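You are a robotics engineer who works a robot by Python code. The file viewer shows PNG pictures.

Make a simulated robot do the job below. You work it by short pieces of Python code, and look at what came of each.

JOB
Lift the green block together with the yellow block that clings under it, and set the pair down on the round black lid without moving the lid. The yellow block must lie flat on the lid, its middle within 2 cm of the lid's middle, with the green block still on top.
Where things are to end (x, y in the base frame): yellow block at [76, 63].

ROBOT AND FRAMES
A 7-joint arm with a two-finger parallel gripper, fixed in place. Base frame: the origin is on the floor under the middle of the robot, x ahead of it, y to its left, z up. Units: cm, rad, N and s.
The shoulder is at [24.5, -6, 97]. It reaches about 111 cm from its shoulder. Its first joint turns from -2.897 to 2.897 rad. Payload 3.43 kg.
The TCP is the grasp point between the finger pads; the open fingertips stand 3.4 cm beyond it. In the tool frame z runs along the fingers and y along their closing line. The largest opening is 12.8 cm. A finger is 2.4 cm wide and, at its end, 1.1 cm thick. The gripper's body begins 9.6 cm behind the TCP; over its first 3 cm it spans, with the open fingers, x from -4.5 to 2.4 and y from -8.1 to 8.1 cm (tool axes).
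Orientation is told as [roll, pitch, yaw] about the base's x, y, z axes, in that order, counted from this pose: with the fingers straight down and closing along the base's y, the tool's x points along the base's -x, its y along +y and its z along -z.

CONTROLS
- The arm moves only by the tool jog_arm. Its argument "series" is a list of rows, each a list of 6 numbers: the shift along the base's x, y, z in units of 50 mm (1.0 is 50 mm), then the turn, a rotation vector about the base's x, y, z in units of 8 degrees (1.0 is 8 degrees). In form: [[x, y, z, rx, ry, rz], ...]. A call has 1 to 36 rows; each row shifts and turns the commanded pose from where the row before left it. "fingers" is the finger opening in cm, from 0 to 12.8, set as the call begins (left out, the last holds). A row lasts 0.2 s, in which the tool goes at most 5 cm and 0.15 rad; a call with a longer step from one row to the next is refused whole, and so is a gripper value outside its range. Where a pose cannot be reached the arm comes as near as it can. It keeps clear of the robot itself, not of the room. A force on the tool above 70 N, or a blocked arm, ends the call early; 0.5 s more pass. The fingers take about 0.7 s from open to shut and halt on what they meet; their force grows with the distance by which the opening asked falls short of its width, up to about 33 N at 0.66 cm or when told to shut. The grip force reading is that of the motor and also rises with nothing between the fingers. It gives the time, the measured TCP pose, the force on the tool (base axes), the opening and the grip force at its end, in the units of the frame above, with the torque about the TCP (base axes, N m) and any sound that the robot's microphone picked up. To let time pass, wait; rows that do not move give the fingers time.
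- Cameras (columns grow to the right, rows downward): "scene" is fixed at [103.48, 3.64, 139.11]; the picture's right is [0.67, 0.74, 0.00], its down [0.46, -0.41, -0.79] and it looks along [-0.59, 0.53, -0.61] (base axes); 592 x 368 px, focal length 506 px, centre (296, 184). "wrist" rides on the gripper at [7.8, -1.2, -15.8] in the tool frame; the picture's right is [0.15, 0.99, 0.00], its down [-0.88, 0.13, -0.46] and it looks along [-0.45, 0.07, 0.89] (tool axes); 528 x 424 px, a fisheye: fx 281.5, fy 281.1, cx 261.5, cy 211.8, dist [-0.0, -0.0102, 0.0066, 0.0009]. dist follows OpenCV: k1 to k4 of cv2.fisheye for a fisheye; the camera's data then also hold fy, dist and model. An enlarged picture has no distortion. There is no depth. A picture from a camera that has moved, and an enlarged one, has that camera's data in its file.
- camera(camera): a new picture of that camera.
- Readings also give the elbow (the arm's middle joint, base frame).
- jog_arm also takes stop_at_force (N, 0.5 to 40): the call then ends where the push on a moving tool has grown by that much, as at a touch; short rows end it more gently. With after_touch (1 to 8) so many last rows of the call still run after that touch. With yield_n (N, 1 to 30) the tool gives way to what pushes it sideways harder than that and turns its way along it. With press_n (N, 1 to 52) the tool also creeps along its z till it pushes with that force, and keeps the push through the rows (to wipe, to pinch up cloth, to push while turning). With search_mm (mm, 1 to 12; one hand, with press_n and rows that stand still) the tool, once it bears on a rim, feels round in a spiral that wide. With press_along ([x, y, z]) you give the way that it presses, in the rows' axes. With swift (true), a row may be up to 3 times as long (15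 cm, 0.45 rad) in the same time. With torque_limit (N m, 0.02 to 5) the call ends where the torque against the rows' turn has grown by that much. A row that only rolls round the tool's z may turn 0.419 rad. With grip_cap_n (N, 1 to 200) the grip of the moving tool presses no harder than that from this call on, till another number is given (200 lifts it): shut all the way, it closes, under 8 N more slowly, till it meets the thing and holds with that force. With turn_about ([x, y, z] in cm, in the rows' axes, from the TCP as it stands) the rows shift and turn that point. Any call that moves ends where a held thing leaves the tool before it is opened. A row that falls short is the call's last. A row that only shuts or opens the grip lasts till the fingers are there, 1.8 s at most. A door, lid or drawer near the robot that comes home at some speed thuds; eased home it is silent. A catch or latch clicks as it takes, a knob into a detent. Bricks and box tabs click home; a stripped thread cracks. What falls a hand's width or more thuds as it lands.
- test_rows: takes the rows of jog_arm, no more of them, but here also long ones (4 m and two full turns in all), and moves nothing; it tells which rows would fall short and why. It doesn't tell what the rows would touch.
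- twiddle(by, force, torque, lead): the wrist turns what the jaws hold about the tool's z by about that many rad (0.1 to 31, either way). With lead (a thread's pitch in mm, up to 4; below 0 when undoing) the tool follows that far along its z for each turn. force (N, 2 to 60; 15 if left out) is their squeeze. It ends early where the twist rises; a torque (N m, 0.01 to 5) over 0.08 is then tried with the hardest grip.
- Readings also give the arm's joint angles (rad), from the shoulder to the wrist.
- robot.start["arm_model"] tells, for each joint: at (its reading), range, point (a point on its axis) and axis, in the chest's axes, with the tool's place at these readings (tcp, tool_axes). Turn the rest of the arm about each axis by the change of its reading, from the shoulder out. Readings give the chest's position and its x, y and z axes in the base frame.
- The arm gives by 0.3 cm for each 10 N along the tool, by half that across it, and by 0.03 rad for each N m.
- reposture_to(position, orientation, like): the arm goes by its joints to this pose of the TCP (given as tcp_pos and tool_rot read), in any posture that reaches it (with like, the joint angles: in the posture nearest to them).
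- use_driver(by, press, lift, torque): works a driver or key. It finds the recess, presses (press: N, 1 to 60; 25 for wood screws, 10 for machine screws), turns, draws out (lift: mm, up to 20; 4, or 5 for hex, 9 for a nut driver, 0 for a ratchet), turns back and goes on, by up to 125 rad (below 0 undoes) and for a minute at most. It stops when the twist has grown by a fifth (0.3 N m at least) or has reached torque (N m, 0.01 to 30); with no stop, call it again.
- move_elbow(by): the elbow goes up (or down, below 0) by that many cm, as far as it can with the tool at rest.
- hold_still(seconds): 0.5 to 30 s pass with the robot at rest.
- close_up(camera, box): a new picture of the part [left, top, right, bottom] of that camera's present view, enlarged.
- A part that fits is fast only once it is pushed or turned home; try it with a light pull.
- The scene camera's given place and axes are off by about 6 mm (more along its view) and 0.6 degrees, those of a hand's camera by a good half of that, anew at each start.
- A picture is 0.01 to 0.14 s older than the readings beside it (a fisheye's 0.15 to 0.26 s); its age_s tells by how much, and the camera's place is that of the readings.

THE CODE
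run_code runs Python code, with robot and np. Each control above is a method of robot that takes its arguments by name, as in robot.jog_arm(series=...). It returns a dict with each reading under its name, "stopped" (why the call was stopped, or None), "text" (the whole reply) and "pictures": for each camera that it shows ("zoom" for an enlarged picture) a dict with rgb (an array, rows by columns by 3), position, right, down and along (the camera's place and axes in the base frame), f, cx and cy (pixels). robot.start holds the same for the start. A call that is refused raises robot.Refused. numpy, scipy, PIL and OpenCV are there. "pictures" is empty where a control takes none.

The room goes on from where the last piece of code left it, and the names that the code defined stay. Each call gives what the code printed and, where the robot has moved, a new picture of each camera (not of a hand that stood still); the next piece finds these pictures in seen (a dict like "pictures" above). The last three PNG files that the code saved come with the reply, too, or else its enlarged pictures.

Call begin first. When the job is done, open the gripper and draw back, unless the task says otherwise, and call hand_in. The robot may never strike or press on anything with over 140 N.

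Request:
begin()

```text
The code runs in /workdir/runs/start0.
t: 0.0
tcp_pos: [52.18, 19.92, 103.76]
tool_rot: [0.0, 0.0, -0.001]
ft_force: [0.2, -0.4, 0.3]
moment: [0.0, 0.0, 0.02]
opening: 12.78
finger_force: 0.0
joint angles: [-0.792, -0.133, -0.002, 2.135, 0.023, 1.129, 0.77]
elbow: [23.25, -7.35, 142.76]
chest position: [25.93, -0.0, 96.67]
chest axes: [[0.9999, 0.0, -0.0137], [0.0, 1.0, 0.0], [0.0137, 0.0, 0.9999]]
at 0 s; pictures: scene, wrist
```

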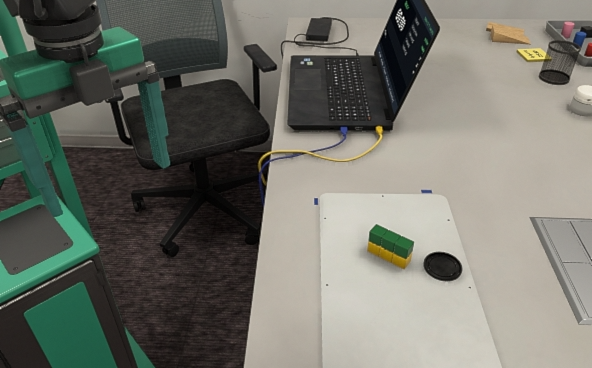

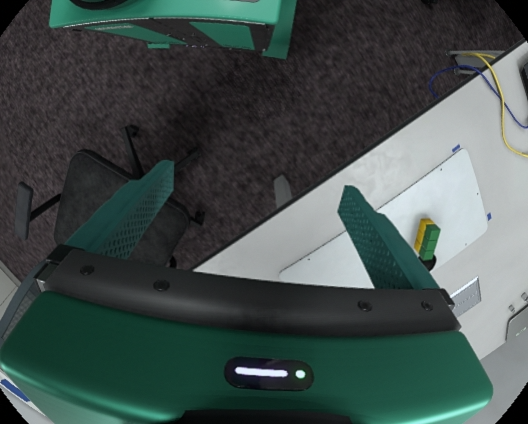

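```python
print({k:v for k,v in robot.start.items() if k not in ('pictures','text')})
for k,p in robot.start['pictures'].items():
    print(k,{a:b for a,b in p.items() if a!='rgb'})
r=robot.close_up(camera='scene',box=[350,205,480,295])
z0=r['pictures']['zoom']
print({a:b for a,b in z0.items() if a!='rgb'}, z0['rgb'].shape)
```

```text
{'stopped': None, 't': 0.0, 'tcp_pos': [52.18, 19.92, 103.76], 'tool_rot': [0.0, 0.0, -0.001], 'ft_force': [0.2, -0.4, 0.3], 'moment': [0.0, 0.0, 0.02], 'opening': 12.78, 'finger_force': 0.0, 'joint angles': [-0.792, -0.133, -0.002, 2.135, 0.023, 1.129, 0.77], 'elbow': [23.25, -7.35, 142.76], 'chest position': [25.93, -0.0, 96.67], 'chest axes': [[0.9999, 0.0, -0.0137], [0.0, 1.0, 0.0], [0.0137, 0.0, 0.9999]], 'arm_model': {'at': [-0.79151, -0.1323, -0.00157, 2.13454, 0.02251, 1.12975, 0.77004], 'range': [[-2.86234, 2.86234], [-1.46608, 2.05949], [-2.56563, 2.56563], [0.03491, 2.56563], [-1.46608, 1.46608], [-2.00713, 2.00713], [-3.00197, 3.00197]], 'point': [[-1.12, -6.0, -14.65], [-1.33, -6.0, 0.35], [-2.78, -7.28, 13.88], [-3.29, -7.37, 46.05], [18.38, 14.38, 36.81], [24.08, 19.81, 33.28], [24.27, 19.81, 26.29]], 'axis': [[0.0137, 0.0, -0.9999], [-0.7114, 0.7027, -0.0097], [-0.1063, -0.0939, 0.9899], [-0.7103, 0.7038, -0.0095], [-0.282, -0.2969, -0.9123], [-0.6957, 0.7181, -0.0187], [0.0271, 0.0002, -0.9996]], 'slides': [False, False, False, False, False, False, False], 'tcp': [24.76, 19.82, 8.19], 'tool_axes': [[-0.9996, 0.0004, -0.0271], [0.0004, 1.0, 0.0002], [0.0271, 0.0002, -0.9996]]}}
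scene {'position': array([103.48,   3.64, 139.11]), 'right': array([0.6678, 0.7443, 0.    ]), 'down': array([ 0.4572, -0.4102, -0.7891]), 'along': array([-0.5874,  0.527 , -0.6142]), 'f': 505.5, 'cx': 296.0, 'cy': 184.0, 'age_s': 0.126}
wrist {'position': array([ 44.34,  18.77, 119.65]), 'right': array([-1.463e-01,  9.893e-01,  6.000e-04]), 'down': array([0.881 , 0.13  , 0.4548]), 'along': array([ 0.4499,  0.067 , -0.8905]), 'f': 281.5, 'cx': 261.5, 'cy': 211.8, 'fy': 281.1, 'dist': array([-0.    , -0.0102,  0.0066,  0.0009]), 'model': 'fisheye', 'age_s': 0.226}
{'position': array([103.48,   3.64, 139.11]), 'right': array([0.6678, 0.7443, 0.    ]), 'down': array([ 0.4572, -0.4102, -0.7891]), 'along': array([-0.5874,  0.527 , -0.6142]), 'f': 2067.1, 'cx': -190.6, 'cy': -85.9, 'age_s': 0.126} (368, 592, 3)
at 0 s; pictures: 002_zoom.png
```

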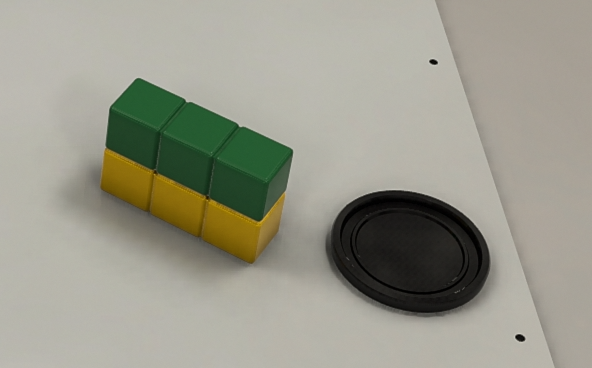

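```python
import cv2
from PIL import Image
from scipy.spatial.transform import Rotation as Rot
def ray(p,u,v):
    if p.get('model')=='fisheye':
        K=np.array([[p['f'],0,p['cx']],[0,p['fy'],p['cy']],[0,0,1.]])
        x,y=cv2.fisheye.undistortPoints(np.array([[[u,v]]],float),K,np.array(p['dist'],float))[0,0]
    else:
        x,y=(u-p['cx'])/p['f'],(v-p['cy'])/p['f']
    d=np.array(p['along'])+x*np.array(p['right'])+y*np.array(p['down'])
    return np.array(p['position'],float),d/np.linalg.norm(d)
def onz(p,u,v,z):
    o,d=ray(p,u,v); return o+d*(z-o[2])/d[2]
def proj(p,X):
    d=np.array(X,float)-p['position']
    c=np.array([d@p['right'],d@p['down'],d@p['along']])
    if p.get('model')=='fisheye':
        r=np.hypot(c[0],c[1]); th=np.arctan2(r,c[2]); k=p['dist']
        td=th*(1+k[0]*th**2+k[1]*th**4+k[2]*th**6+k[3]*th**8)
        return np.array([p['cx']+p['f']*td*c[0]/r,p['cy']+p['fy']*td*c[1]/r])
    return np.array([p['cx']+p['f']*c[0]/c[2],p['cy']+p['f']*c[1]/c[2]])
def tri(obs):
    A=np.zeros((3,3));b=np.zeros(3)
    for p,u,v in obs:
        o,d=ray(p,u,v);M=np.eye(3)-np.outer(d,d);A+=M;b+=M@o
    return np.linalg.solve(A,b)
for z in (73,74,75):
    print(z,'lid',onz(z0,410,250,z+0.5),onz(z0,331,243,z+.5),onz(z0,490,258,z+.5))
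    print(' bottom',onz(z0,100,190,z),onz(z0,252,264,z),onz(z0,279,230,z))
    for h in (5,6):
        print(' top',h,[np.round(onz(z0,u,v,z+h),1) for u,v in [(109,107),(138,77),(294,148),(267,182)]])
```

```text
73 lid [75.28259342 63.43278509 73.5       ] [72.77984875 61.24909929 73.5       ] [77.82845216 65.58330418 73.5       ]
 bottom [63.74221172 56.64448691 73.        ] [71.03179465 58.18253774 73.        ] [70.56683019 60.62769235 73.        ]
 top 5 [array([63.7, 56.6, 78. ]), array([63.3, 59. , 78. ]), array([70.5, 60.5, 78. ]), array([71. , 58.1, 78. ])]
 top 6 [array([64.3, 55.8, 79. ]), array([63.9, 58.1, 79. ]), array([71.1, 59.6, 79. ]), array([71.6, 57.2, 79. ])]
74 lid [75.71236642 62.52144863 74.5       ] [73.24776753 60.37104565 74.5       ] [78.21942225 64.63919041 74.5       ]
 bottom [64.34329761 55.84272489 74.        ] [71.52261609 57.3575107  74.        ] [71.06468483 59.76567915 74.        ]
 top 5 [array([64.3, 55.8, 79. ]), array([63.9, 58.1, 79. ]), array([71.1, 59.6, 79. ]), array([71.6, 57.2, 79. ])]
 top 6 [array([65. , 54.9, 80. ]), array([64.6, 57.2, 80. ]), array([71.6, 58.7, 80. ]), array([72.1, 56.3, 80. ])]
75 lid [76.14213942 61.61011217 75.5       ] [73.71568631 59.49299201 75.5       ] [78.61039234 63.69507664 75.5       ]
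 bottom [64.9443835  55.04096287 75.        ] [72.01343753 56.53248366 75.        ] [71.56253946 58.90366596 75.        ]
 top 5 [array([65. , 54.9, 80. ]), array([64.6, 57.2, 80. ]), array([71.6, 58.7, 80. ]), array([72.1, 56.3, 80. ])]
 top 6 [array([65.6, 54. , 81. ]), array([65.2, 56.3, 81. ]), array([72.2, 57.8, 81. ]), array([72.6, 55.4, 81. ])]
at 0 s; pictures: none, as the robot has not moved
```

```python
s0=robot.start['pictures']['scene']
print('laptop',onz(s0,393,131,74),onz(s0,289,131,74),onz(s0,372,60,74))
cur={'pos':np.array(robot.start['tcp_pos']),'rot':np.array(robot.start['tool_rot'])}
def show(r):
    print({k:r[k] for k in ('stopped','t','tcp_pos','tool_rot','ft_force','moment','opening','finger_force','elbow') if k in r})
def rows_to(pos,rot,step=2.5,rstep=0.08,smooth=True):
    d=np.array(pos,float)-cur['pos']
    rv=(Rot.from_euler('xyz',rot)*Rot.from_euler('xyz',cur['rot']).inv()).as_rotvec()
    n=int(max(1,np.ceil(np.linalg.norm(d)/step),np.ceil(np.linalg.norm(rv)/rstep)))
    if smooth and n>=2:
        n=min(36,int(np.ceil(n*1.5))+1)
        s=np.linspace(0,1,n+1); w=np.diff(3*s**2-2*s**3)
    else: w=np.ones(n)/n
    return [list(map(float,np.r_[d*a/5,rv*a/np.radians(8)])) for a in w]
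def go(pos,rot,step=2.5,rstep=0.08,smooth=True,**kw):
    r=robot.jog_arm(series=rows_to(pos,rot,step,rstep,smooth),**kw)
    cur['pos']=np.array(r['tcp_pos']);cur['rot']=np.array(r['tool_rot'])
    show(r);return r
print(robot.test_rows(series=rows_to([68,58,96],[0,0,0.21]))['text'])
r=go([68,58,96],[0,0,0.21])
```

```text
laptop [41.3437166  90.96917727 74.        ] [24.51189077 72.20917733 74.        ] [ 10.73702347 118.11167452  74.        ]
every row is in reach
{'stopped': None, 't': 6.5, 'tcp_pos': [67.64, 57.75, 96.24], 'tool_rot': [-0.003, 0.002, 0.213], 'ft_force': [-0.4, 0.5, -0.1], 'moment': [0.03, 0.03, -0.01], 'opening': 12.78, 'finger_force': 0.0, 'elbow': [43.61, 24.13, 125.58]}
at 7 s; pictures: scene, wrist
```

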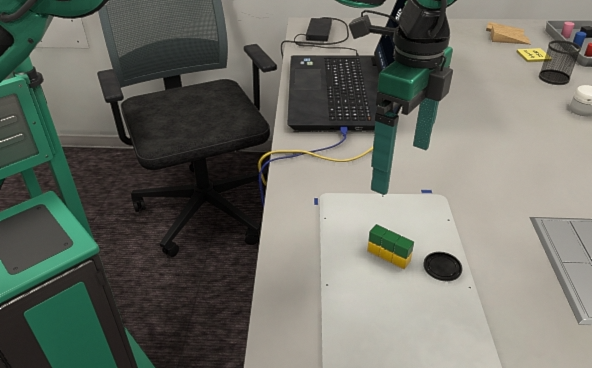

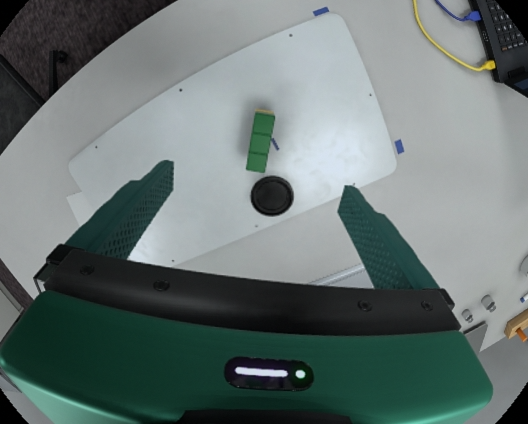

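```python
r=robot.close_up(camera='wrist',box=[195,100,335,225])
z1=r['pictures']['zoom']
print({a:b for a,b in z1.items() if a!='rgb'}, z1['rgb'].shape)
r=robot.hold_still(seconds=0.5);show(r)
```

```text
{'position': array([ 60.36,  55.04, 112.08]), 'right': array([-0.3522,  0.9359, -0.0021]), 'down': array([0.8336, 0.3147, 0.4541]), 'along': array([ 0.4257,  0.1582, -0.8909]), 'f': 982.3, 'cx': 250.0, 'cy': 451.9, 'age_s': 0.231} (528, 528, 3)
{'stopped': None, 't': 7.1, 'tcp_pos': [67.65, 57.75, 96.22], 'tool_rot': [-0.003, 0.002, 0.213], 'ft_force': [0.1, -0.8, 0.3], 'moment': [0.01, -0.04, 0.05], 'opening': 12.78, 'finger_force': 0.0, 'elbow': [43.61, 24.13, 125.58]}
at 7 s; pictures: scene, wrist, 006_zoom.png
```

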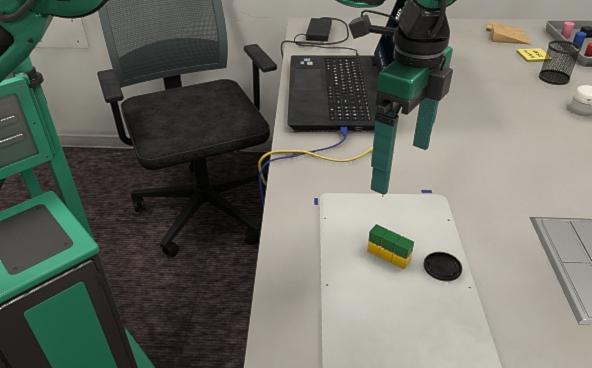

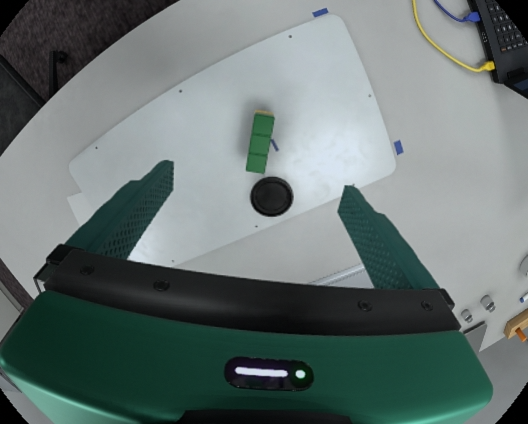

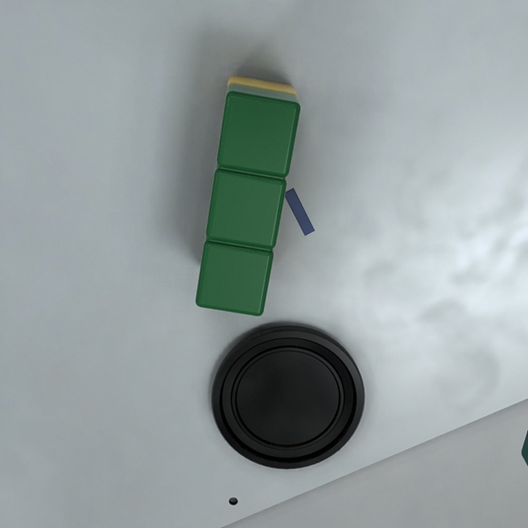

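```python
pairs=[((109,107),(226,90)),((138,77),(302,101)),((294,148),(263,317)),((267,182),(195,306))]
P=[]
for a,b in pairs:
    X=tri([(z0,*a),(z1,*b)]);P.append(X);print(np.round(X,2),proj(z0,X)-a,proj(z1,X)-b)
P=np.array(P);print(P.mean(0))
X=tri([(z0,410,250),(z1,288,396)]);print('lid',X)
print('hole',tri([(z0,520,338),(z1,233,501)]))
for z in (78.5,79,79.5):
    Q=np.array([onz(z1,*b,z) for a,b in pairs]);print(z,np.round(Q,2).tolist(),Q.mean(0),np.linalg.norm(Q[0]-Q[3]),np.linalg.norm(Q[0]-Q[1]))
    d=Q[3]+Q[2]-Q[0]-Q[1];print(np.arctan2(d[1],d[0]))
```

```text
[64.36 55.67 79.08] [-1.08237681 -0.14245046] [0.51011712 1.34938717]
[63.85 58.09 78.97] [-1.75300477 -0.07552035] [0.82203027 2.22457771]
[71.05 59.52 79.01] [-2.06003647  0.26570823] [0.98983868 2.19257418]
[71.53 57.14 79.  ] [-2.16957268  0.20283431] [1.02696805 2.28254302]
[67.69719646 57.60449472 79.01599962]
lid [75.53899104 62.47214514 74.3141925 ]
hole [81.25651811 62.08483092 74.0039035 ]
78.5 [[64.4, 55.66, 78.5], [63.84, 58.08, 78.5], [71.16, 59.53, 78.5], [71.63, 57.11, 78.5]] [67.75732875 57.59269562 78.5       ] 7.378703941124471 2.4860123602840516
0.19684947218159946
79 [[64.34, 55.65, 79.0], [63.79, 58.03, 79.0], [71.0, 59.46, 79.0], [71.46, 57.08, 79.0]] [67.64718389 57.55468645 79.        ] 7.268836401798617 2.4489960952411045
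0.19684947218159837
79.5 [[64.28, 55.64, 79.5], [63.74, 57.99, 79.5], [70.84, 59.39, 79.5], [71.29, 57.05, 79.5]] [67.53703903 57.51667728 79.5       ] 7.158968862472751 2.4119798301981623
0.19684947218159884
at 7 s; pictures: none, as the robot has not moved
```

```python
r=go([67.65,57.57,86],[0,0,0.2],step=1.5,fingers=5.0)
r=robot.hold_still(seconds=0.6);show(r)
r=robot.close_up(camera='wrist',box=[170,100,360,290])
z2=r['pictures']['zoom']
r=robot.close_up(camera='scene',box=[330,160,490,295])
z3=r['pictures']['zoom']
```

```text
{'stopped': None, 't': 9.8, 'tcp_pos': [67.79, 57.51, 85.73], 'tool_rot': [0.004, -0.003, 0.196], 'ft_force': [-0.7, -0.7, -0.5], 'moment': [0.0, 0.0, 0.01], 'opening': 5.0, 'finger_force': 0.0, 'elbow': [45.11, 25.14, 123.95]}
{'stopped': None, 't': 10.4, 'tcp_pos': [67.78, 57.52, 85.74], 'tool_rot': [0.004, -0.003, 0.196], 'ft_force': [-0.1, -0.2, 0.0], 'moment': [0.02, 0.02, -0.01], 'opening': 5.0, 'finger_force': 0.1, 'elbow': [45.11, 25.14, 123.95]}
at 10 s; pictures: scene, wrist, 011_zoom.png, 012_zoom.png
```

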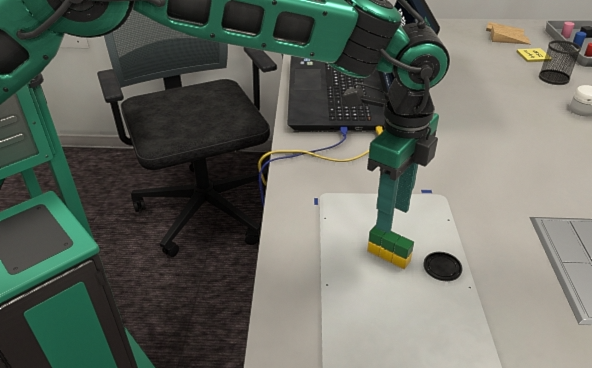

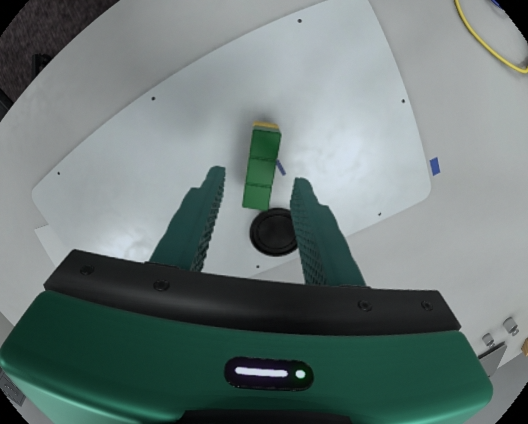

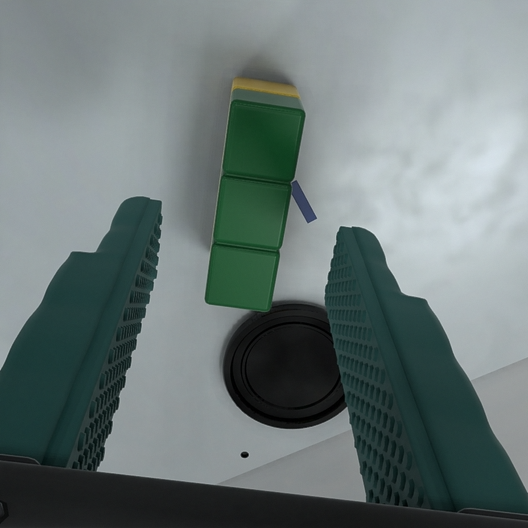

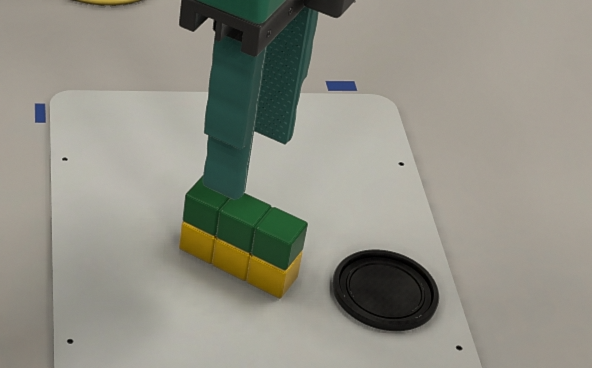

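```python
c2=[(229,98),(306,110),(271,312),(204,302)]
P=[]
for (a,b),c in zip(pairs,c2):
    X=tri([(z0,*a),(z1,*b),(z2,*c)]);P.append(X);print(np.round(X,2),proj(z0,X)-a,proj(z1,X)-b,proj(z2,X)-c)
print(np.mean(P,0))
for z in (78.5,79,79.5):
    Q=np.array([onz(z2,*b,z) for b in c2]);print(z,np.round(Q,2).tolist(),Q.mean(0),np.linalg.norm(Q[0]-Q[3]),np.linalg.norm(Q[0]-Q[1]))
    d=Q[3]+Q[2]-Q[0]-Q[1];print(np.arctan2(d[1],d[0]))
def toolR(rot): return Rot.from_euler('xyz',rot).as_matrix()@np.diag([-1,1,-1.])
R=toolR(cur['rot']);T=np.array([67.78,57.52,85.74])
for x in (-1.2,1.2):
  for y in (-2.5,2.5):
    X=T+R@np.array([x,y,3.4]);print(x,y,np.round(X,2),proj(z2,X),proj(z3,X))
print(tri([(z2,162,200),(z3,212,187)]))
print('hole',tri([(z0,520,338),(z1,233,501),(z2,245,455)]),tri([(z1,233,501),(z2,245,455)]))
im=Image.fromarray(z3['rgb']).crop((170,90,330,230)).resize((960,840),Image.BICUBIC);im.save('a.png')
```

```text
[64.39 55.63 79.14] [-1.04193897 -0.20008999] [-1.26853712  2.16523552] [ 1.72327039 -0.91008265]
[63.91 58.02 79.06] [-1.42509855 -0.16201263] [-1.67194475  3.80806275] [ 2.28849296 -2.04165696]
[71.05 59.47 79.03] [-2.69206292  0.56663891] [-0.19004127  1.87967636] [1.59861109 0.98010929]
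[71.51 57.1  79.  ] [-3.11430965  0.58381957] [-0.04093602  1.51409586] [1.67899573 1.70994403]
[67.71883816 57.55467956 79.05475784]
78.5 [[64.55, 55.61, 78.5], [64.08, 58.05, 78.5], [71.29, 59.51, 78.5], [71.71, 57.07, 78.5]] [67.90956407 57.5606356  78.5       ] 7.307783826433863 2.4914654767227233
0.20033158187368838
79 [[64.46, 55.59, 79.0], [64.0, 57.98, 79.0], [71.05, 59.41, 79.0], [71.47, 57.02, 79.0]] [67.74664243 57.50113914 79.        ] 7.150288485346934 2.4377701000692156
0.2003315818736892
79.5 [[64.37, 55.57, 79.5], [63.92, 57.91, 79.5], [70.82, 59.31, 79.5], [71.22, 56.97, 79.5]] [67.58372079 57.44164268 79.5       ] 6.992793144260004 2.384074723415715
0.20033158187368996
-1.2 -2.5 [69.45 55.32 82.33] [164.1000878  277.43937582] [249.40313896 200.47363255]
-1.2 2.5 [68.48 60.22 82.35] [328.31860755 299.13873082] [288.15864076 155.51340128]
1.2 -2.5 [67.1  54.85 82.33] [171.58370663 200.96701584] [213.99448374 184.07119673]
1.2 2.5 [66.12 59.75 82.35] [344.34494757 225.07133134] [253.52700486 140.30183937]
[67.16745043 54.58452254 82.30711806]
hole [81.25007183 62.03401512 74.00415858] [80.9451058  61.87668138 74.34715859]
at 10 s; pictures: a.png
```

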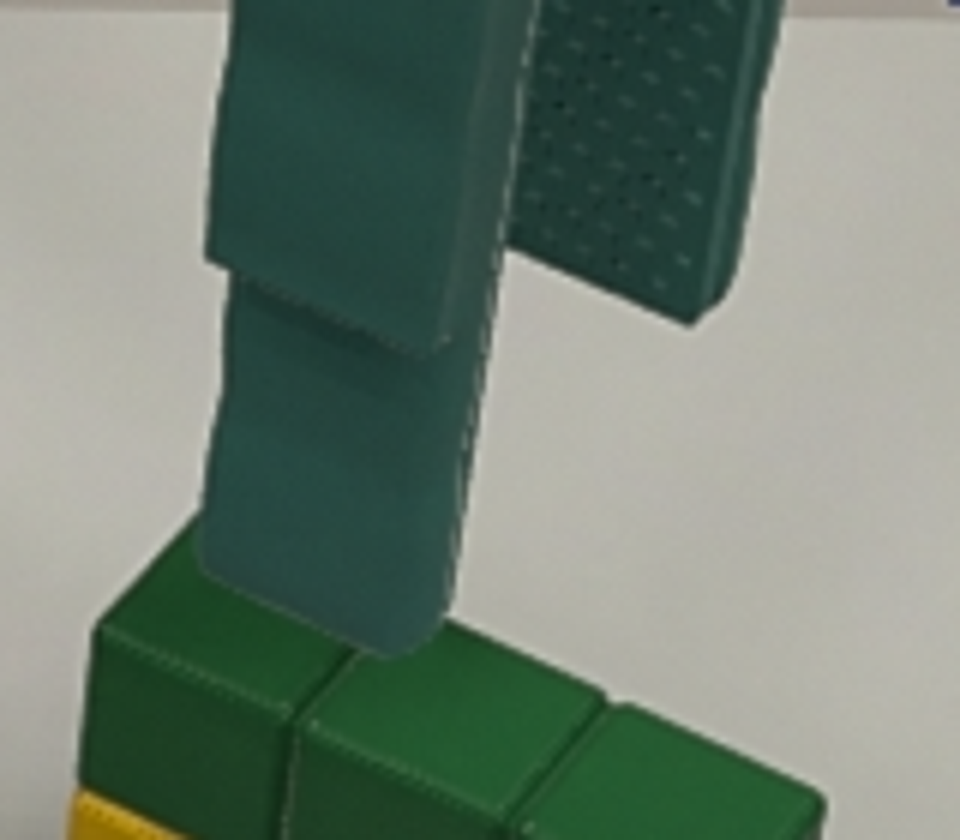

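```python
r=go([67.7,57.7,80.6],[0,0,0.2],step=1.0,stop_at_force=6)
r=robot.hold_still(seconds=0.6);show(r)
r=robot.close_up(camera='wrist',box=[170,100,360,290])
z4=r['pictures']['zoom']
r=robot.close_up(camera='scene',box=[350,205,480,295])
z5=r['pictures']['zoom']
```

```text
{'stopped': None, 't': 13.3, 'tcp_pos': [67.66, 57.8, 80.59], 'tool_rot': [0.003, 0.001, 0.204], 'ft_force': [0.2, -0.4, -0.4], 'moment': [0.02, -0.05, 0.01], 'opening': 5.0, 'finger_force': 0.0, 'elbow': [45.96, 25.84, 121.63]}
{'stopped': None, 't': 13.9, 'tcp_pos': [67.65, 57.8, 80.62], 'tool_rot': [0.003, -0.001, 0.204], 'ft_force': [-0.3, -0.1, -0.2], 'moment': [-0.06, -0.01, -0.03], 'opening': 5.0, 'finger_force': 0.1, 'elbow': [45.96, 25.84, 121.63]}
at 14 s; pictures: scene, wrist, 016_zoom.png, 017_zoom.png
```

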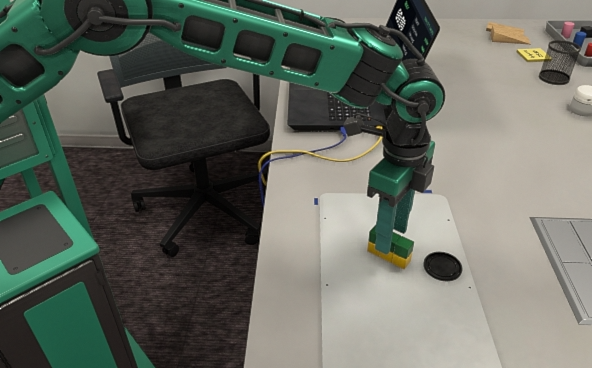

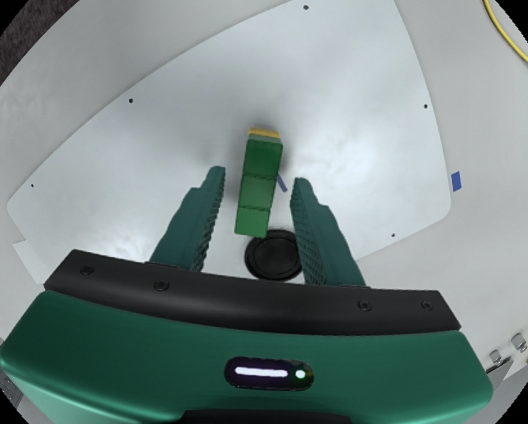

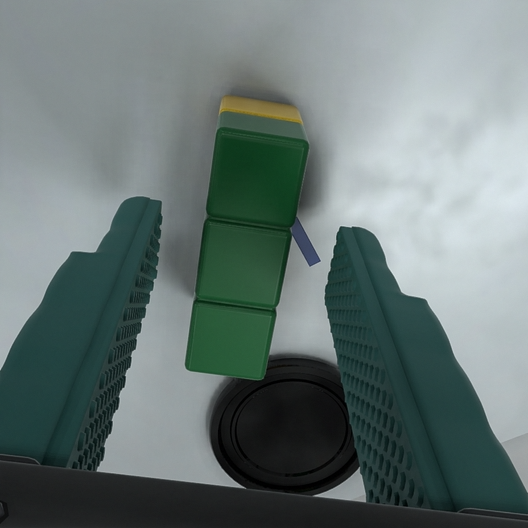

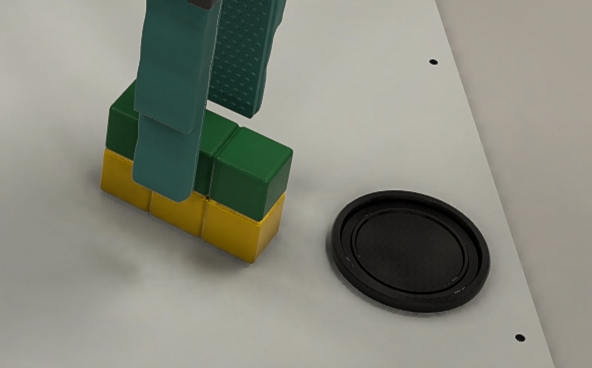

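```python
R=toolR([0.003,0,0.204]);T=np.array([67.65,57.8,80.61])
for x in (-1.2,1.2):
  for y in (-2.5,2.5):
    X=T+R@np.array([x,y,3.4]);print(x,y,np.round(X,2),proj(z4,X),proj(z5,X))
c4=[(216,126),(310,139),(264,381),(184,370)]
for (a,b),c,d in zip(pairs,c2,c4):
    X=tri([(z1,*b),(z2,*c),(z4,*d)]);print(np.round(X,2))
for z in (78.5,79,79.5):
    Q=np.array([onz(z4,*b,z) for b in c4]);print(z,np.round(Q,2).tolist(),Q.mean(0),np.linalg.norm(Q[0]-Q[3]),np.linalg.norm(Q[0]-Q[1]))
    d=Q[3]+Q[2]-Q[0]-Q[1];print(np.arctan2(d[1],d[0]))
r=go([67.65,57.75,80.6],[0,0,0.2],fingers=3.2)
r=robot.hold_still(seconds=0.8);show(r)
r=robot.close_up(camera='scene',box=[355,205,435,280])
z6=r['pictures']['zoom']
```

```text
-1.2 -2.5 [69.33 55.6  77.2 ] [162.61949686 271.67098572] [193.26544305 202.42747494]
-1.2 2.5 [68.32 60.5  77.22] [327.97869279 293.86644403] [248.76851928 134.2114315 ]
1.2 -2.5 [66.98 55.12 77.2 ] [170.21818364 194.34615691] [142.17702945 177.79454397]
1.2 2.5 [65.97 60.02 77.22] [344.24462782 219.01743395] [198.78696328 111.30183921]
[64.36 55.63 79.11]
[63.86 57.97 79.1 ]
[71.24 59.52 78.39]
[71.72 57.1  78.34]
78.5 [[64.45, 55.68, 78.5], [63.94, 58.02, 78.5], [71.12, 59.47, 78.5], [71.58, 57.09, 78.5]] [67.77060133 57.56561355 78.5       ] 7.26822247963834 2.399024220811558
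0.19716859542482806
79 [[64.34, 55.66, 79.0], [63.84, 57.94, 79.0], [70.83, 59.35, 79.0], [71.27, 57.04, 79.0]] [67.56814428 57.49807019 79.        ] 7.066663342654462 2.332495540256611
0.1971685954248274
79.5 [[64.23, 55.65, 79.5], [63.74, 57.86, 79.5], [70.53, 59.23, 79.5], [70.96, 56.99, 79.5]] [67.36568722 57.43052683 79.5       ] 6.865104205670583 2.265966859701659
0.1971685954248275
{'stopped': None, 't': 14.7, 'tcp_pos': [67.8, 57.95, 80.77], 'tool_rot': [-0.002, -0.002, 0.197], 'ft_force': [0.6, -0.1, 0.3], 'moment': [-0.01, -0.01, 0.01], 'opening': 3.2, 'finger_force': 0.2, 'elbow': [45.82, 26.18, 121.71]}
{'stopped': None, 't': 15.5, 'tcp_pos': [67.8, 57.95, 80.78], 'tool_rot': [-0.002, -0.002, 0.197], 'ft_force': [-0.2, -0.2, 0.0], 'moment': [0.0, 0.0, -0.01], 'opening': 3.2, 'finger_force': 0.1, 'elbow': [45.82, 26.18, 121.71]}
at 16 s; pictures: scene, wrist, 021_zoom.png
```

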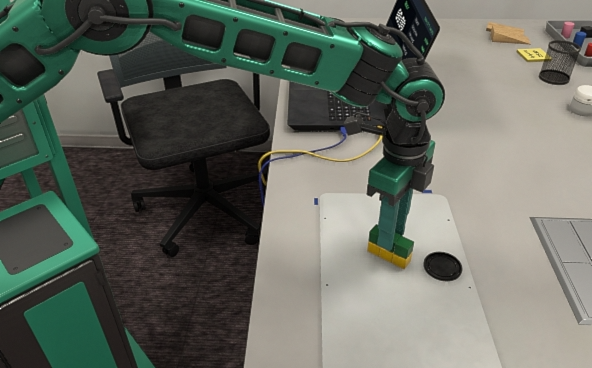

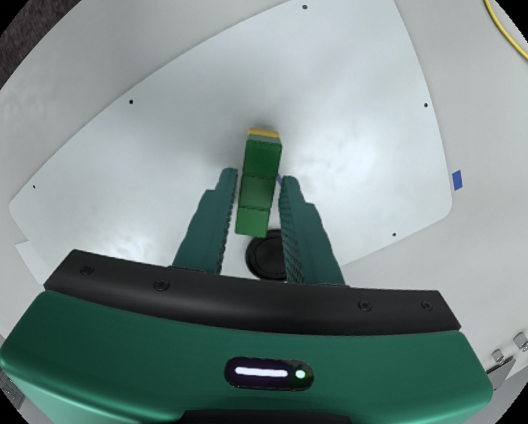

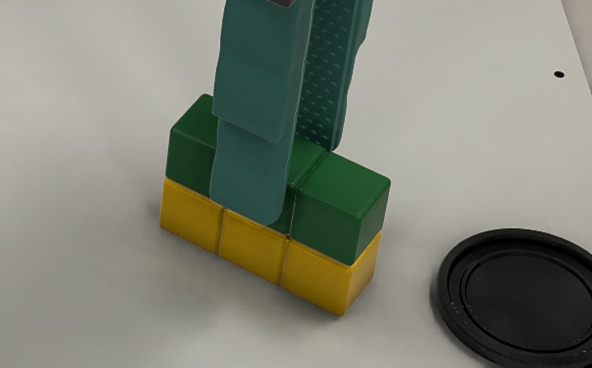

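```python
print(tri([(z5,252,118),(z4,326,290)]))
def rel(d,rv=(0,0,0),n=None,smooth=True,**kw):
    d=np.array(d,float);rv=np.array(rv,float)
    if n is None: n=int(max(2,np.ceil(np.linalg.norm(d)/0.6),np.ceil(np.linalg.norm(rv)/0.03)))
    n=min(n,36)
    s=np.linspace(0,1,n+1); w=np.diff(3*s**2-2*s**3) if smooth else np.ones(n)/n
    r=robot.jog_arm(series=[list(map(float,np.r_[d*a/5,rv*a/np.radians(8)])) for a in w],**kw)
    cur['pos']=np.array(r['tcp_pos']);cur['rot']=np.array(r['tool_rot'])
    show(r);return r
r=rel([0,-0.08,-0.7],stop_at_force=5)
r=robot.hold_still(seconds=0.6);show(r)
r=robot.close_up(camera='scene',box=[355,205,435,280])
z6=r['pictures']['zoom']
r=robot.close_up(camera='wrist',box=[200,115,320,245])
z7=r['pictures']['zoom']
```

```text
[68.10912445 60.43146336 77.93650632]
{'stopped': None, 't': 16.4, 'tcp_pos': [67.52, 57.81, 80.06], 'tool_rot': [-0.002, -0.002, 0.197], 'ft_force': [0.1, 0.1, -1.0], 'moment': [0.02, -0.03, -0.03], 'opening': 3.2, 'finger_force': 0.0, 'elbow': [46.05, 26.18, 121.53]}
{'stopped': None, 't': 17.0, 'tcp_pos': [67.53, 57.8, 80.07], 'tool_rot': [-0.002, -0.002, 0.197], 'ft_force': [0.0, 0.4, 0.8], 'moment': [0.01, 0.01, -0.03], 'opening': 3.2, 'finger_force': 0.1, 'elbow': [46.05, 26.18, 121.53]}
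at 17 s; pictures: scene, wrist, 025_zoom.png, 026_zoom.png
```

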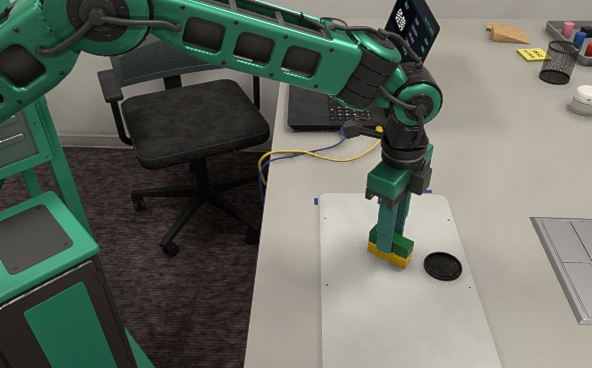

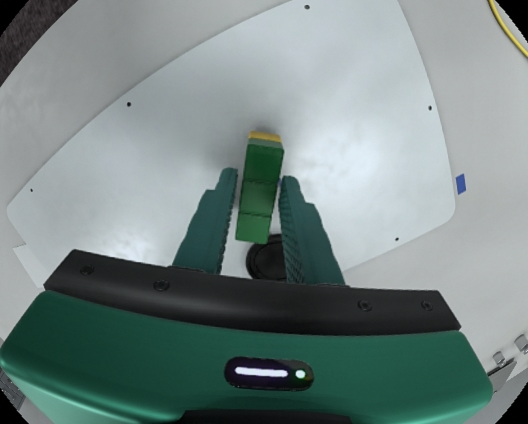

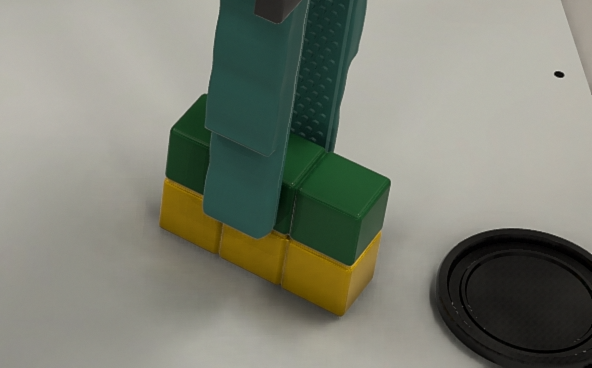

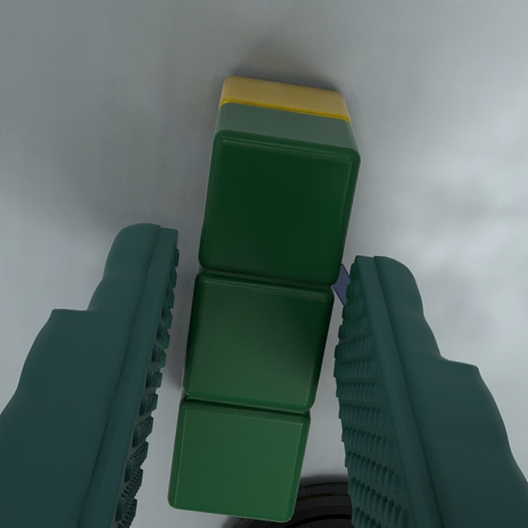

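```python
r=robot.jog_arm(series=[[0]*6]*8,fingers=0,grip_cap_n=15);show(r)
r=robot.hold_still(seconds=0.8);show(r)
r=robot.close_up(camera='scene',box=[355,205,435,280])
z8=r['pictures']['zoom']
r=robot.close_up(camera='wrist',box=[200,115,320,245])
z9=r['pictures']['zoom']
```

```text
{'stopped': None, 't': 19.4, 'tcp_pos': [67.52, 57.78, 80.01], 'tool_rot': [-0.002, 0.001, 0.194], 'ft_force': [-0.1, -0.8, -0.5], 'moment': [0.01, 0.01, -0.01], 'opening': 2.43, 'finger_force': 16.0, 'elbow': [46.0, 26.13, 121.41]}
{'stopped': None, 't': 20.2, 'tcp_pos': [67.52, 57.78, 80.01], 'tool_rot': [-0.002, 0.001, 0.194], 'ft_force': [-0.7, 0.2, -0.5], 'moment': [0.0, -0.03, 0.02], 'opening': 2.43, 'finger_force': 15.9, 'elbow': [46.0, 26.13, 121.41]}
at 20 s; pictures: scene, wrist, 030_zoom.png, 031_zoom.png
```

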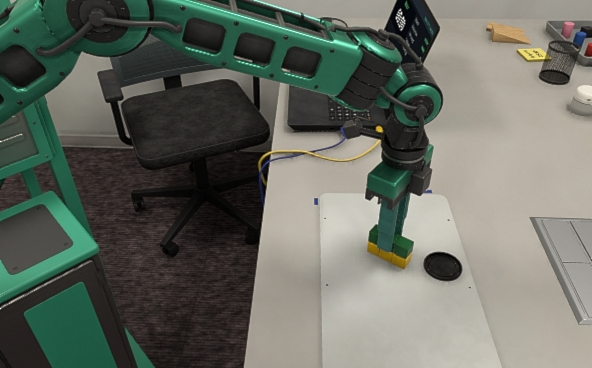

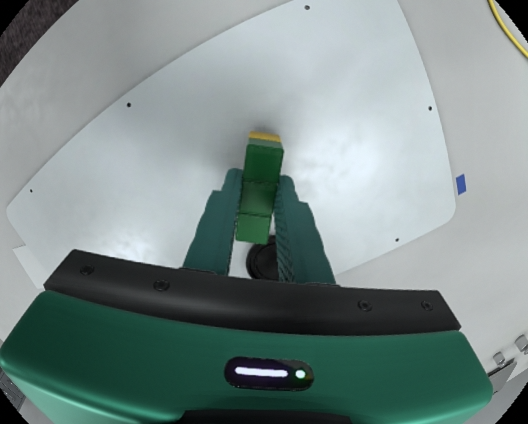

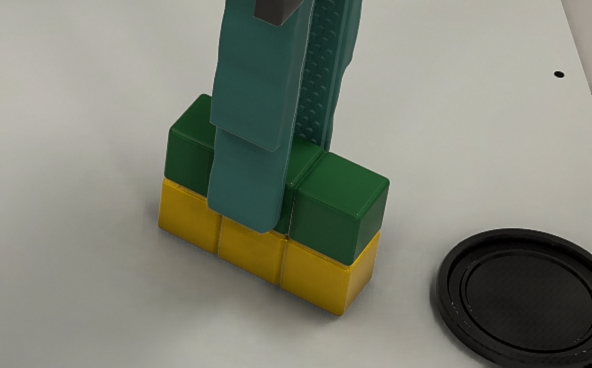

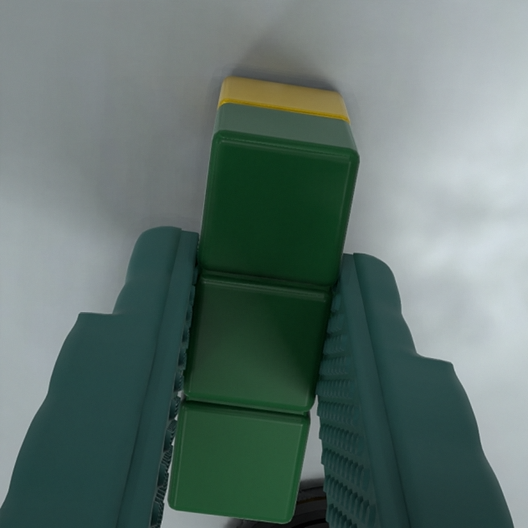

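```python
r=rel([0,0,2.5],n=14)
r=robot.hold_still(seconds=0.8);show(r)
r=robot.close_up(camera='scene',box=[350,205,480,295])
z10=r['pictures']['zoom']
```

```text
{'stopped': None, 't': 23.4, 'tcp_pos': [67.67, 57.62, 82.6], 'tool_rot': [-0.002, 0.001, 0.194], 'ft_force': [0.5, -0.1, -0.9], 'moment': [0.03, 0.0, 0.01], 'opening': 2.43, 'finger_force': 16.1, 'elbow': [45.53, 25.55, 122.87]}
{'stopped': None, 't': 24.2, 'tcp_pos': [67.68, 57.62, 82.59], 'tool_rot': [-0.002, 0.001, 0.194], 'ft_force': [0.0, 0.0, -0.5], 'moment': [0.0, -0.02, 0.02], 'opening': 2.43, 'finger_force': 16.4, 'elbow': [45.7, 25.74, 122.48]}
at 24 s; pictures: scene, wrist, 035_zoom.png
```

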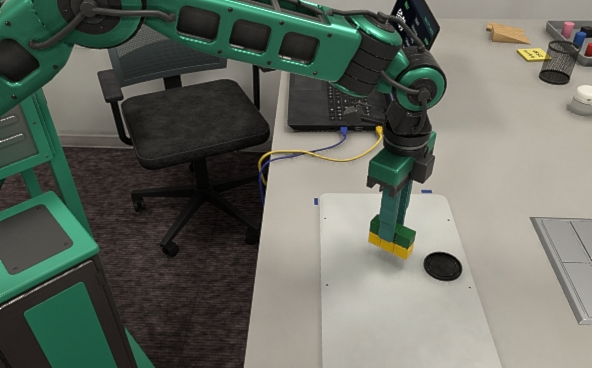

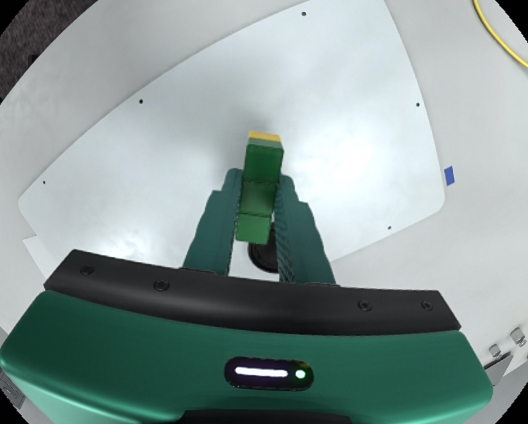

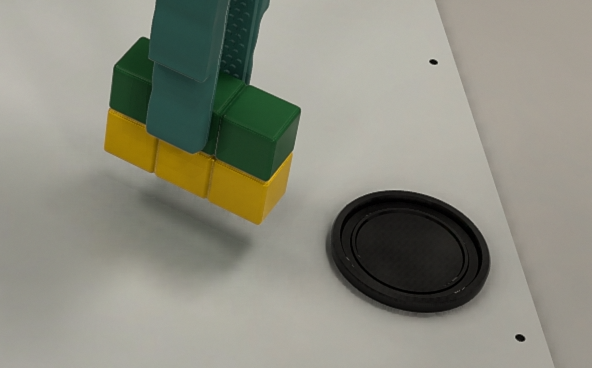

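```python
from scipy.optimize import least_squares
def outline(p,seed,th):
    g=p['rgb'].astype(float).mean(2)
    m=(g<th).astype(np.uint8)
    m=cv2.morphologyEx(m,cv2.MORPH_CLOSE,np.ones((3,3),np.uint8))
    cs,_=cv2.findContours(m,cv2.RETR_EXTERNAL,cv2.CHAIN_APPROX_NONE)
    c=[c for c in cs if cv2.pointPolygonTest(c,seed,False)>0][0]
    return cv2.convexHull(c)[:,0].astype(float)
o0=outline(z0,(410,250),70);o1=outline(z1,(288,396),75)
print(cv2.fitEllipse(o0.astype(np.float32)),cv2.fitEllipse(o1.astype(np.float32)))
ang=np.linspace(0,2*np.pi,24,endpoint=False);D=np.c_[np.cos(ang),np.sin(ang)]
tt=np.linspace(0,2*np.pi,120)
def sil(p,x,y,R,zb,zt):
    return np.array([proj(p,[x+R*np.cos(t),y+R*np.sin(t),z]) for t in tt for z in (zb,zt)])
def res(q,p,o,zb):
    return (sil(p,q[0],q[1],q[2],zb,zb+q[3])@D.T).max(0)-(o@D.T).max(0)
for nm,p,o in (('scene',z0,o0),('wrist',z1,o1)):
  for zb in (73.6,74.0):
    f=least_squares(res,[75.5,62.5,3.2,0.6],args=(p,o,zb));print(nm,zb,f.x,np.std(f.fun))
r=robot.close_up(camera='scene',box=[410,240,480,292])
```

```text
((408.3818664550781, 251.51422119140625), (117.9618148803711, 165.89950561523438), 106.04766082763672) ((286.7134094238281, 395.3729248046875), (146.86753845214844, 152.5155487060547), 95.70389556884766)
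scene 73.6 [75.37511996 63.03978637  3.30404164  0.45303564] 1.1127017299991613
scene 74.0 [75.54672662 62.67709496  3.28386737  0.45026944] 1.1127017298876334
wrist 73.6 [75.53435101 62.32017314  3.16277503  0.93094852] 0.8069758602175368
wrist 74.0 [75.37661346 62.24449566  3.12989794  0.92127136] 0.8069758602138182
at 24 s; pictures: 037_zoom.png
```

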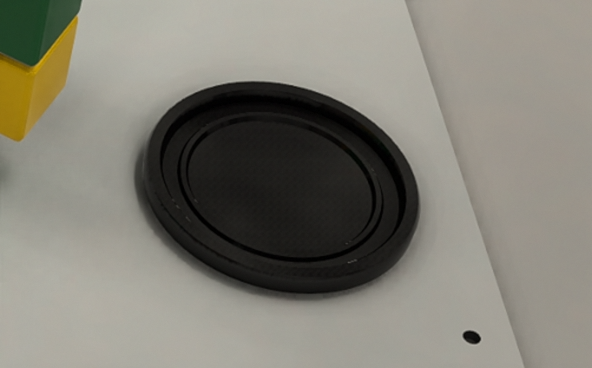

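```python
r=rel([7.85,4.9,0],n=26)
r=robot.hold_still(seconds=0.8);show(r)
r=robot.close_up(camera='scene',box=[395,210,495,295])
z11=r['pictures']['zoom']
r=robot.close_up(camera='wrist',box=[190,105,330,255])
z12=r['pictures']['zoom']
```

```text
{'stopped': None, 't': 30.3, 'tcp_pos': [75.76, 62.58, 82.64], 'tool_rot': [-0.004, 0.003, 0.194], 'ft_force': [1.0, 0.0, -0.2], 'moment': [0.0, -0.01, -0.01], 'opening': 2.43, 'finger_force': 15.8, 'elbow': [50.25, 30.05, 109.09]}
{'stopped': None, 't': 31.1, 'tcp_pos': [75.76, 62.59, 82.64], 'tool_rot': [-0.002, 0.001, 0.194], 'ft_force': [-0.2, 0.5, -1.1], 'moment': [0.02, 0.02, 0.01], 'opening': 2.43, 'finger_force': 15.9, 'elbow': [50.25, 30.05, 109.09]}
at 31 s; pictures: scene, wrist, 040_zoom.png, 041_zoom.png
```

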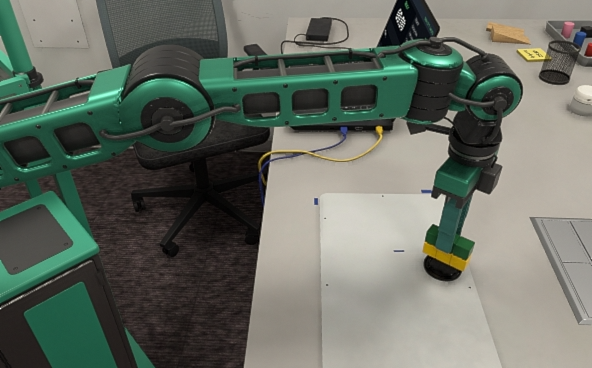

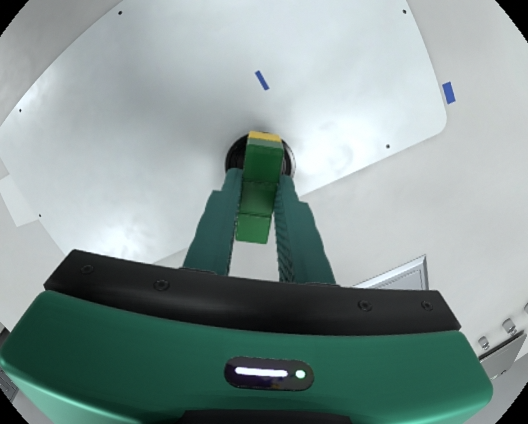

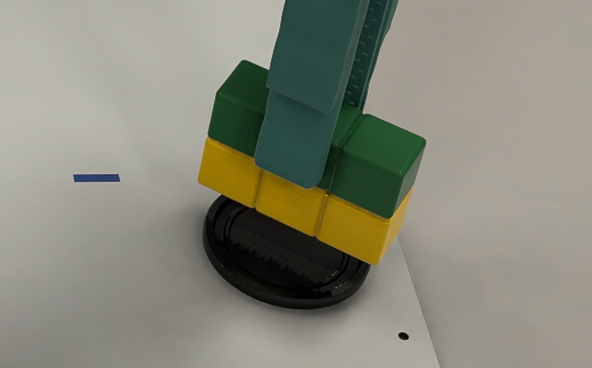

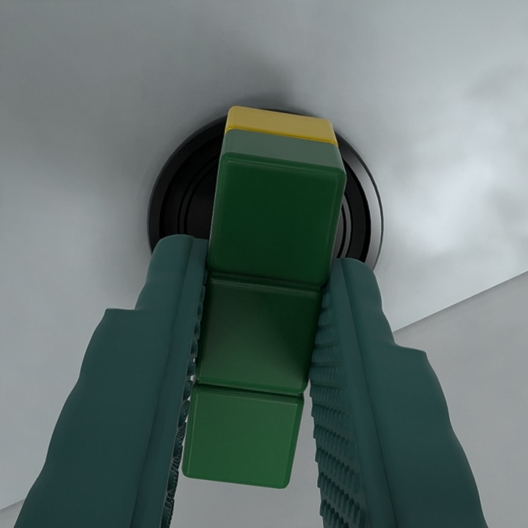

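```python
t11=[(216,91),(243,58),(427,141),(402,177)]
for dz in (2.4,2.6):
    Q=np.array([onz(z11,*b,79+dz) for b in t11]);print(dz,Q.mean(0))
    print('  bottom',onz(z11,197,182,74+dz),onz(z11,377,266,74+dz))
print('start',np.array([onz(z0,*a,79) for a,b in pairs]).mean(0),onz(z0,100,190,74),onz(z0,252,264,74))
t12=[(220,151),(347,170),(289,490),(181,475)]
print([np.round(tri([(z11,*a),(z12,*b)]),2) for a,b in zip(t11,t12)])
print('wrist block',np.array([onz(z12,*b,81.3) for b in t12]).mean(0), onz(z12,228,106,76.3),onz(z12,333,120,76.3))
pts=[(148,230),(151,195),(165,163),(190,135),(220,118),(262,107),(300,113),(345,140),(370,175),(383,220),(380,255)]
for z in (74.0,74.3):
    W=np.array([onz(z12,*b,z)[:2] for b in pts])
    f=least_squares(lambda q:np.linalg.norm(W-q[:2],axis=1)-q[2],[75.5,62.5,3.2]);print(z,f.x,np.std(f.fun))
```

```text
2.4 [75.67843263 62.61665368 81.4       ]
  bottom [72.20925612 60.87325708 76.4       ] [79.52437122 62.36258932 76.4       ]
2.6 [75.77478185 62.41226396 81.6       ]
  bottom [72.3089874  60.69072397 76.6       ] [79.60077252 62.1753063  76.6       ]
start [67.72695401 57.68083073 79.        ] [64.34329761 55.84272489 74.        ] [71.52261609 57.3575107  74.        ]
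[array([72.37, 60.34, 81.79]), array([71.94, 62.62, 81.79]), array([79.08, 64.18, 81.42]), array([79.5 , 61.83, 81.44])]
wrist block [75.69594273 62.17131582 81.3       ] [72.55669196 60.27805613 76.3       ] [72.03775939 62.69479769 76.3       ]
74.0 [75.76706094 62.31237912  3.20875462] 0.02638569672342997
74.3 [75.67588325 62.28243577  3.16941558] 0.0260622104538322
at 31 s; pictures: none, as the robot has not moved
```

```python
r=rel([-0.15,0.12,-1.3],n=8,stop_at_force=4)
r=robot.hold_still(seconds=0.8);show(r)
r=robot.close_up(camera='scene',box=[395,210,495,295])
z13=r['pictures']['zoom']
r=robot.close_up(camera='wrist',box=[190,105,330,255])
z14=r['pictures']['zoom']
```

```text
{'stopped': None, 't': 33.8, 'tcp_pos': [75.45, 62.67, 81.13], 'tool_rot': [-0.012, 0.0, 0.194], 'ft_force': [1.2, 0.6, -0.7], 'moment': [-0.01, -0.02, 0.01], 'opening': 2.43, 'finger_force': 15.9, 'elbow': [49.84, 30.24, 109.16]}
{'stopped': None, 't': 34.6, 'tcp_pos': [75.42, 62.61, 81.24], 'tool_rot': [-0.012, 0.0, 0.194], 'ft_force': [0.4, -0.2, -1.6], 'moment': [0.01, -0.04, 0.0], 'opening': 2.43, 'finger_force': 16.0, 'elbow': [49.61, 30.06, 108.84]}
at 35 s; pictures: scene, wrist, 045_zoom.png, 046_zoom.png
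```

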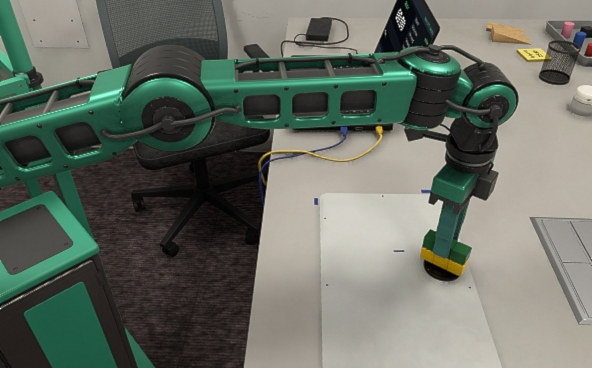

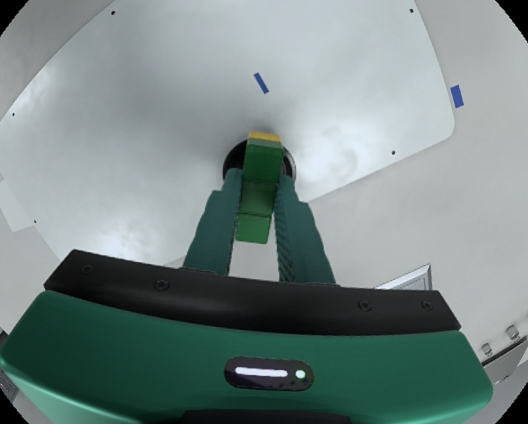

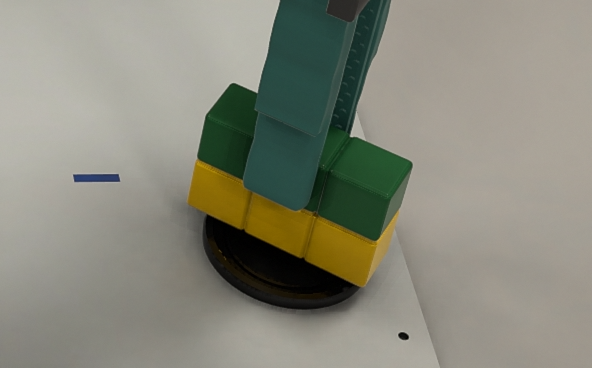

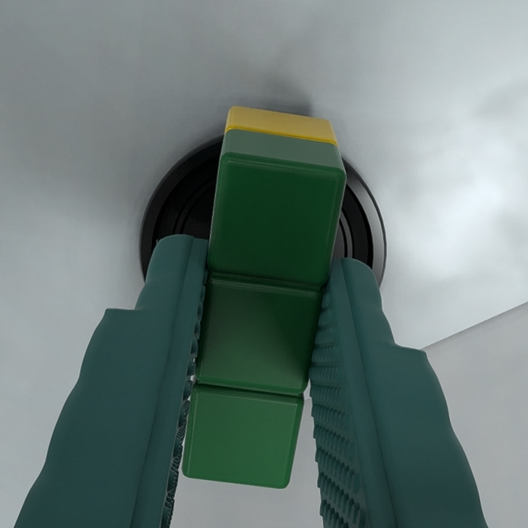

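```python
t13=[(205,116),(232,82),(413,163),(388,200)]
for dz in (1.1,1.25):
    Q=np.array([onz(z13,*b,79+dz) for b in t13]);print(dz,Q.mean(0))
    print('  bottom',onz(z13,187,204,74+dz),onz(z13,364,288,74+dz))
print('wrist block',np.array([onz(z14,*b,79.95) for b in t12]).mean(0), onz(z14,228,106,74.95),onz(z14,333,120,74.95))
pts=[(139,255),(141,225),(152,193),(175,164),(200,145),(220,136),(345,160),(368,188),(383,225),(387,255),(383,280)]
for z in (73.9,74.2):
    W=np.array([onz(z14,*b,z)[:2] for b in pts])
    f=least_squares(lambda q:np.linalg.norm(W-q[:2],axis=1)-q[2],[75.5,62.5,3.2]);print(z,f.x,np.std(f.fun))
```

```text
1.1 [75.48964484 62.49679936 80.1       ]
  bottom [72.04433868 60.76230104 75.1       ] [79.3365037  62.23232723 75.1       ]
1.25 [75.56079471 62.34718878 80.25      ]
  bottom [72.1180045  60.62844156 75.25      ] [79.39308118 62.09502292 75.25      ]
wrist block [75.51139279 62.30809488 79.95      ] [72.40878384 60.38431169 74.95      ] [71.88797079 62.78973445 74.95      ]
73.9 [75.92189515 62.43959337  3.23538651] 0.013854078927945972
74.2 [75.82070325 62.41002666  3.193423  ] 0.013674389188285603
at 35 s; pictures: none, as the robot has not moved
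```

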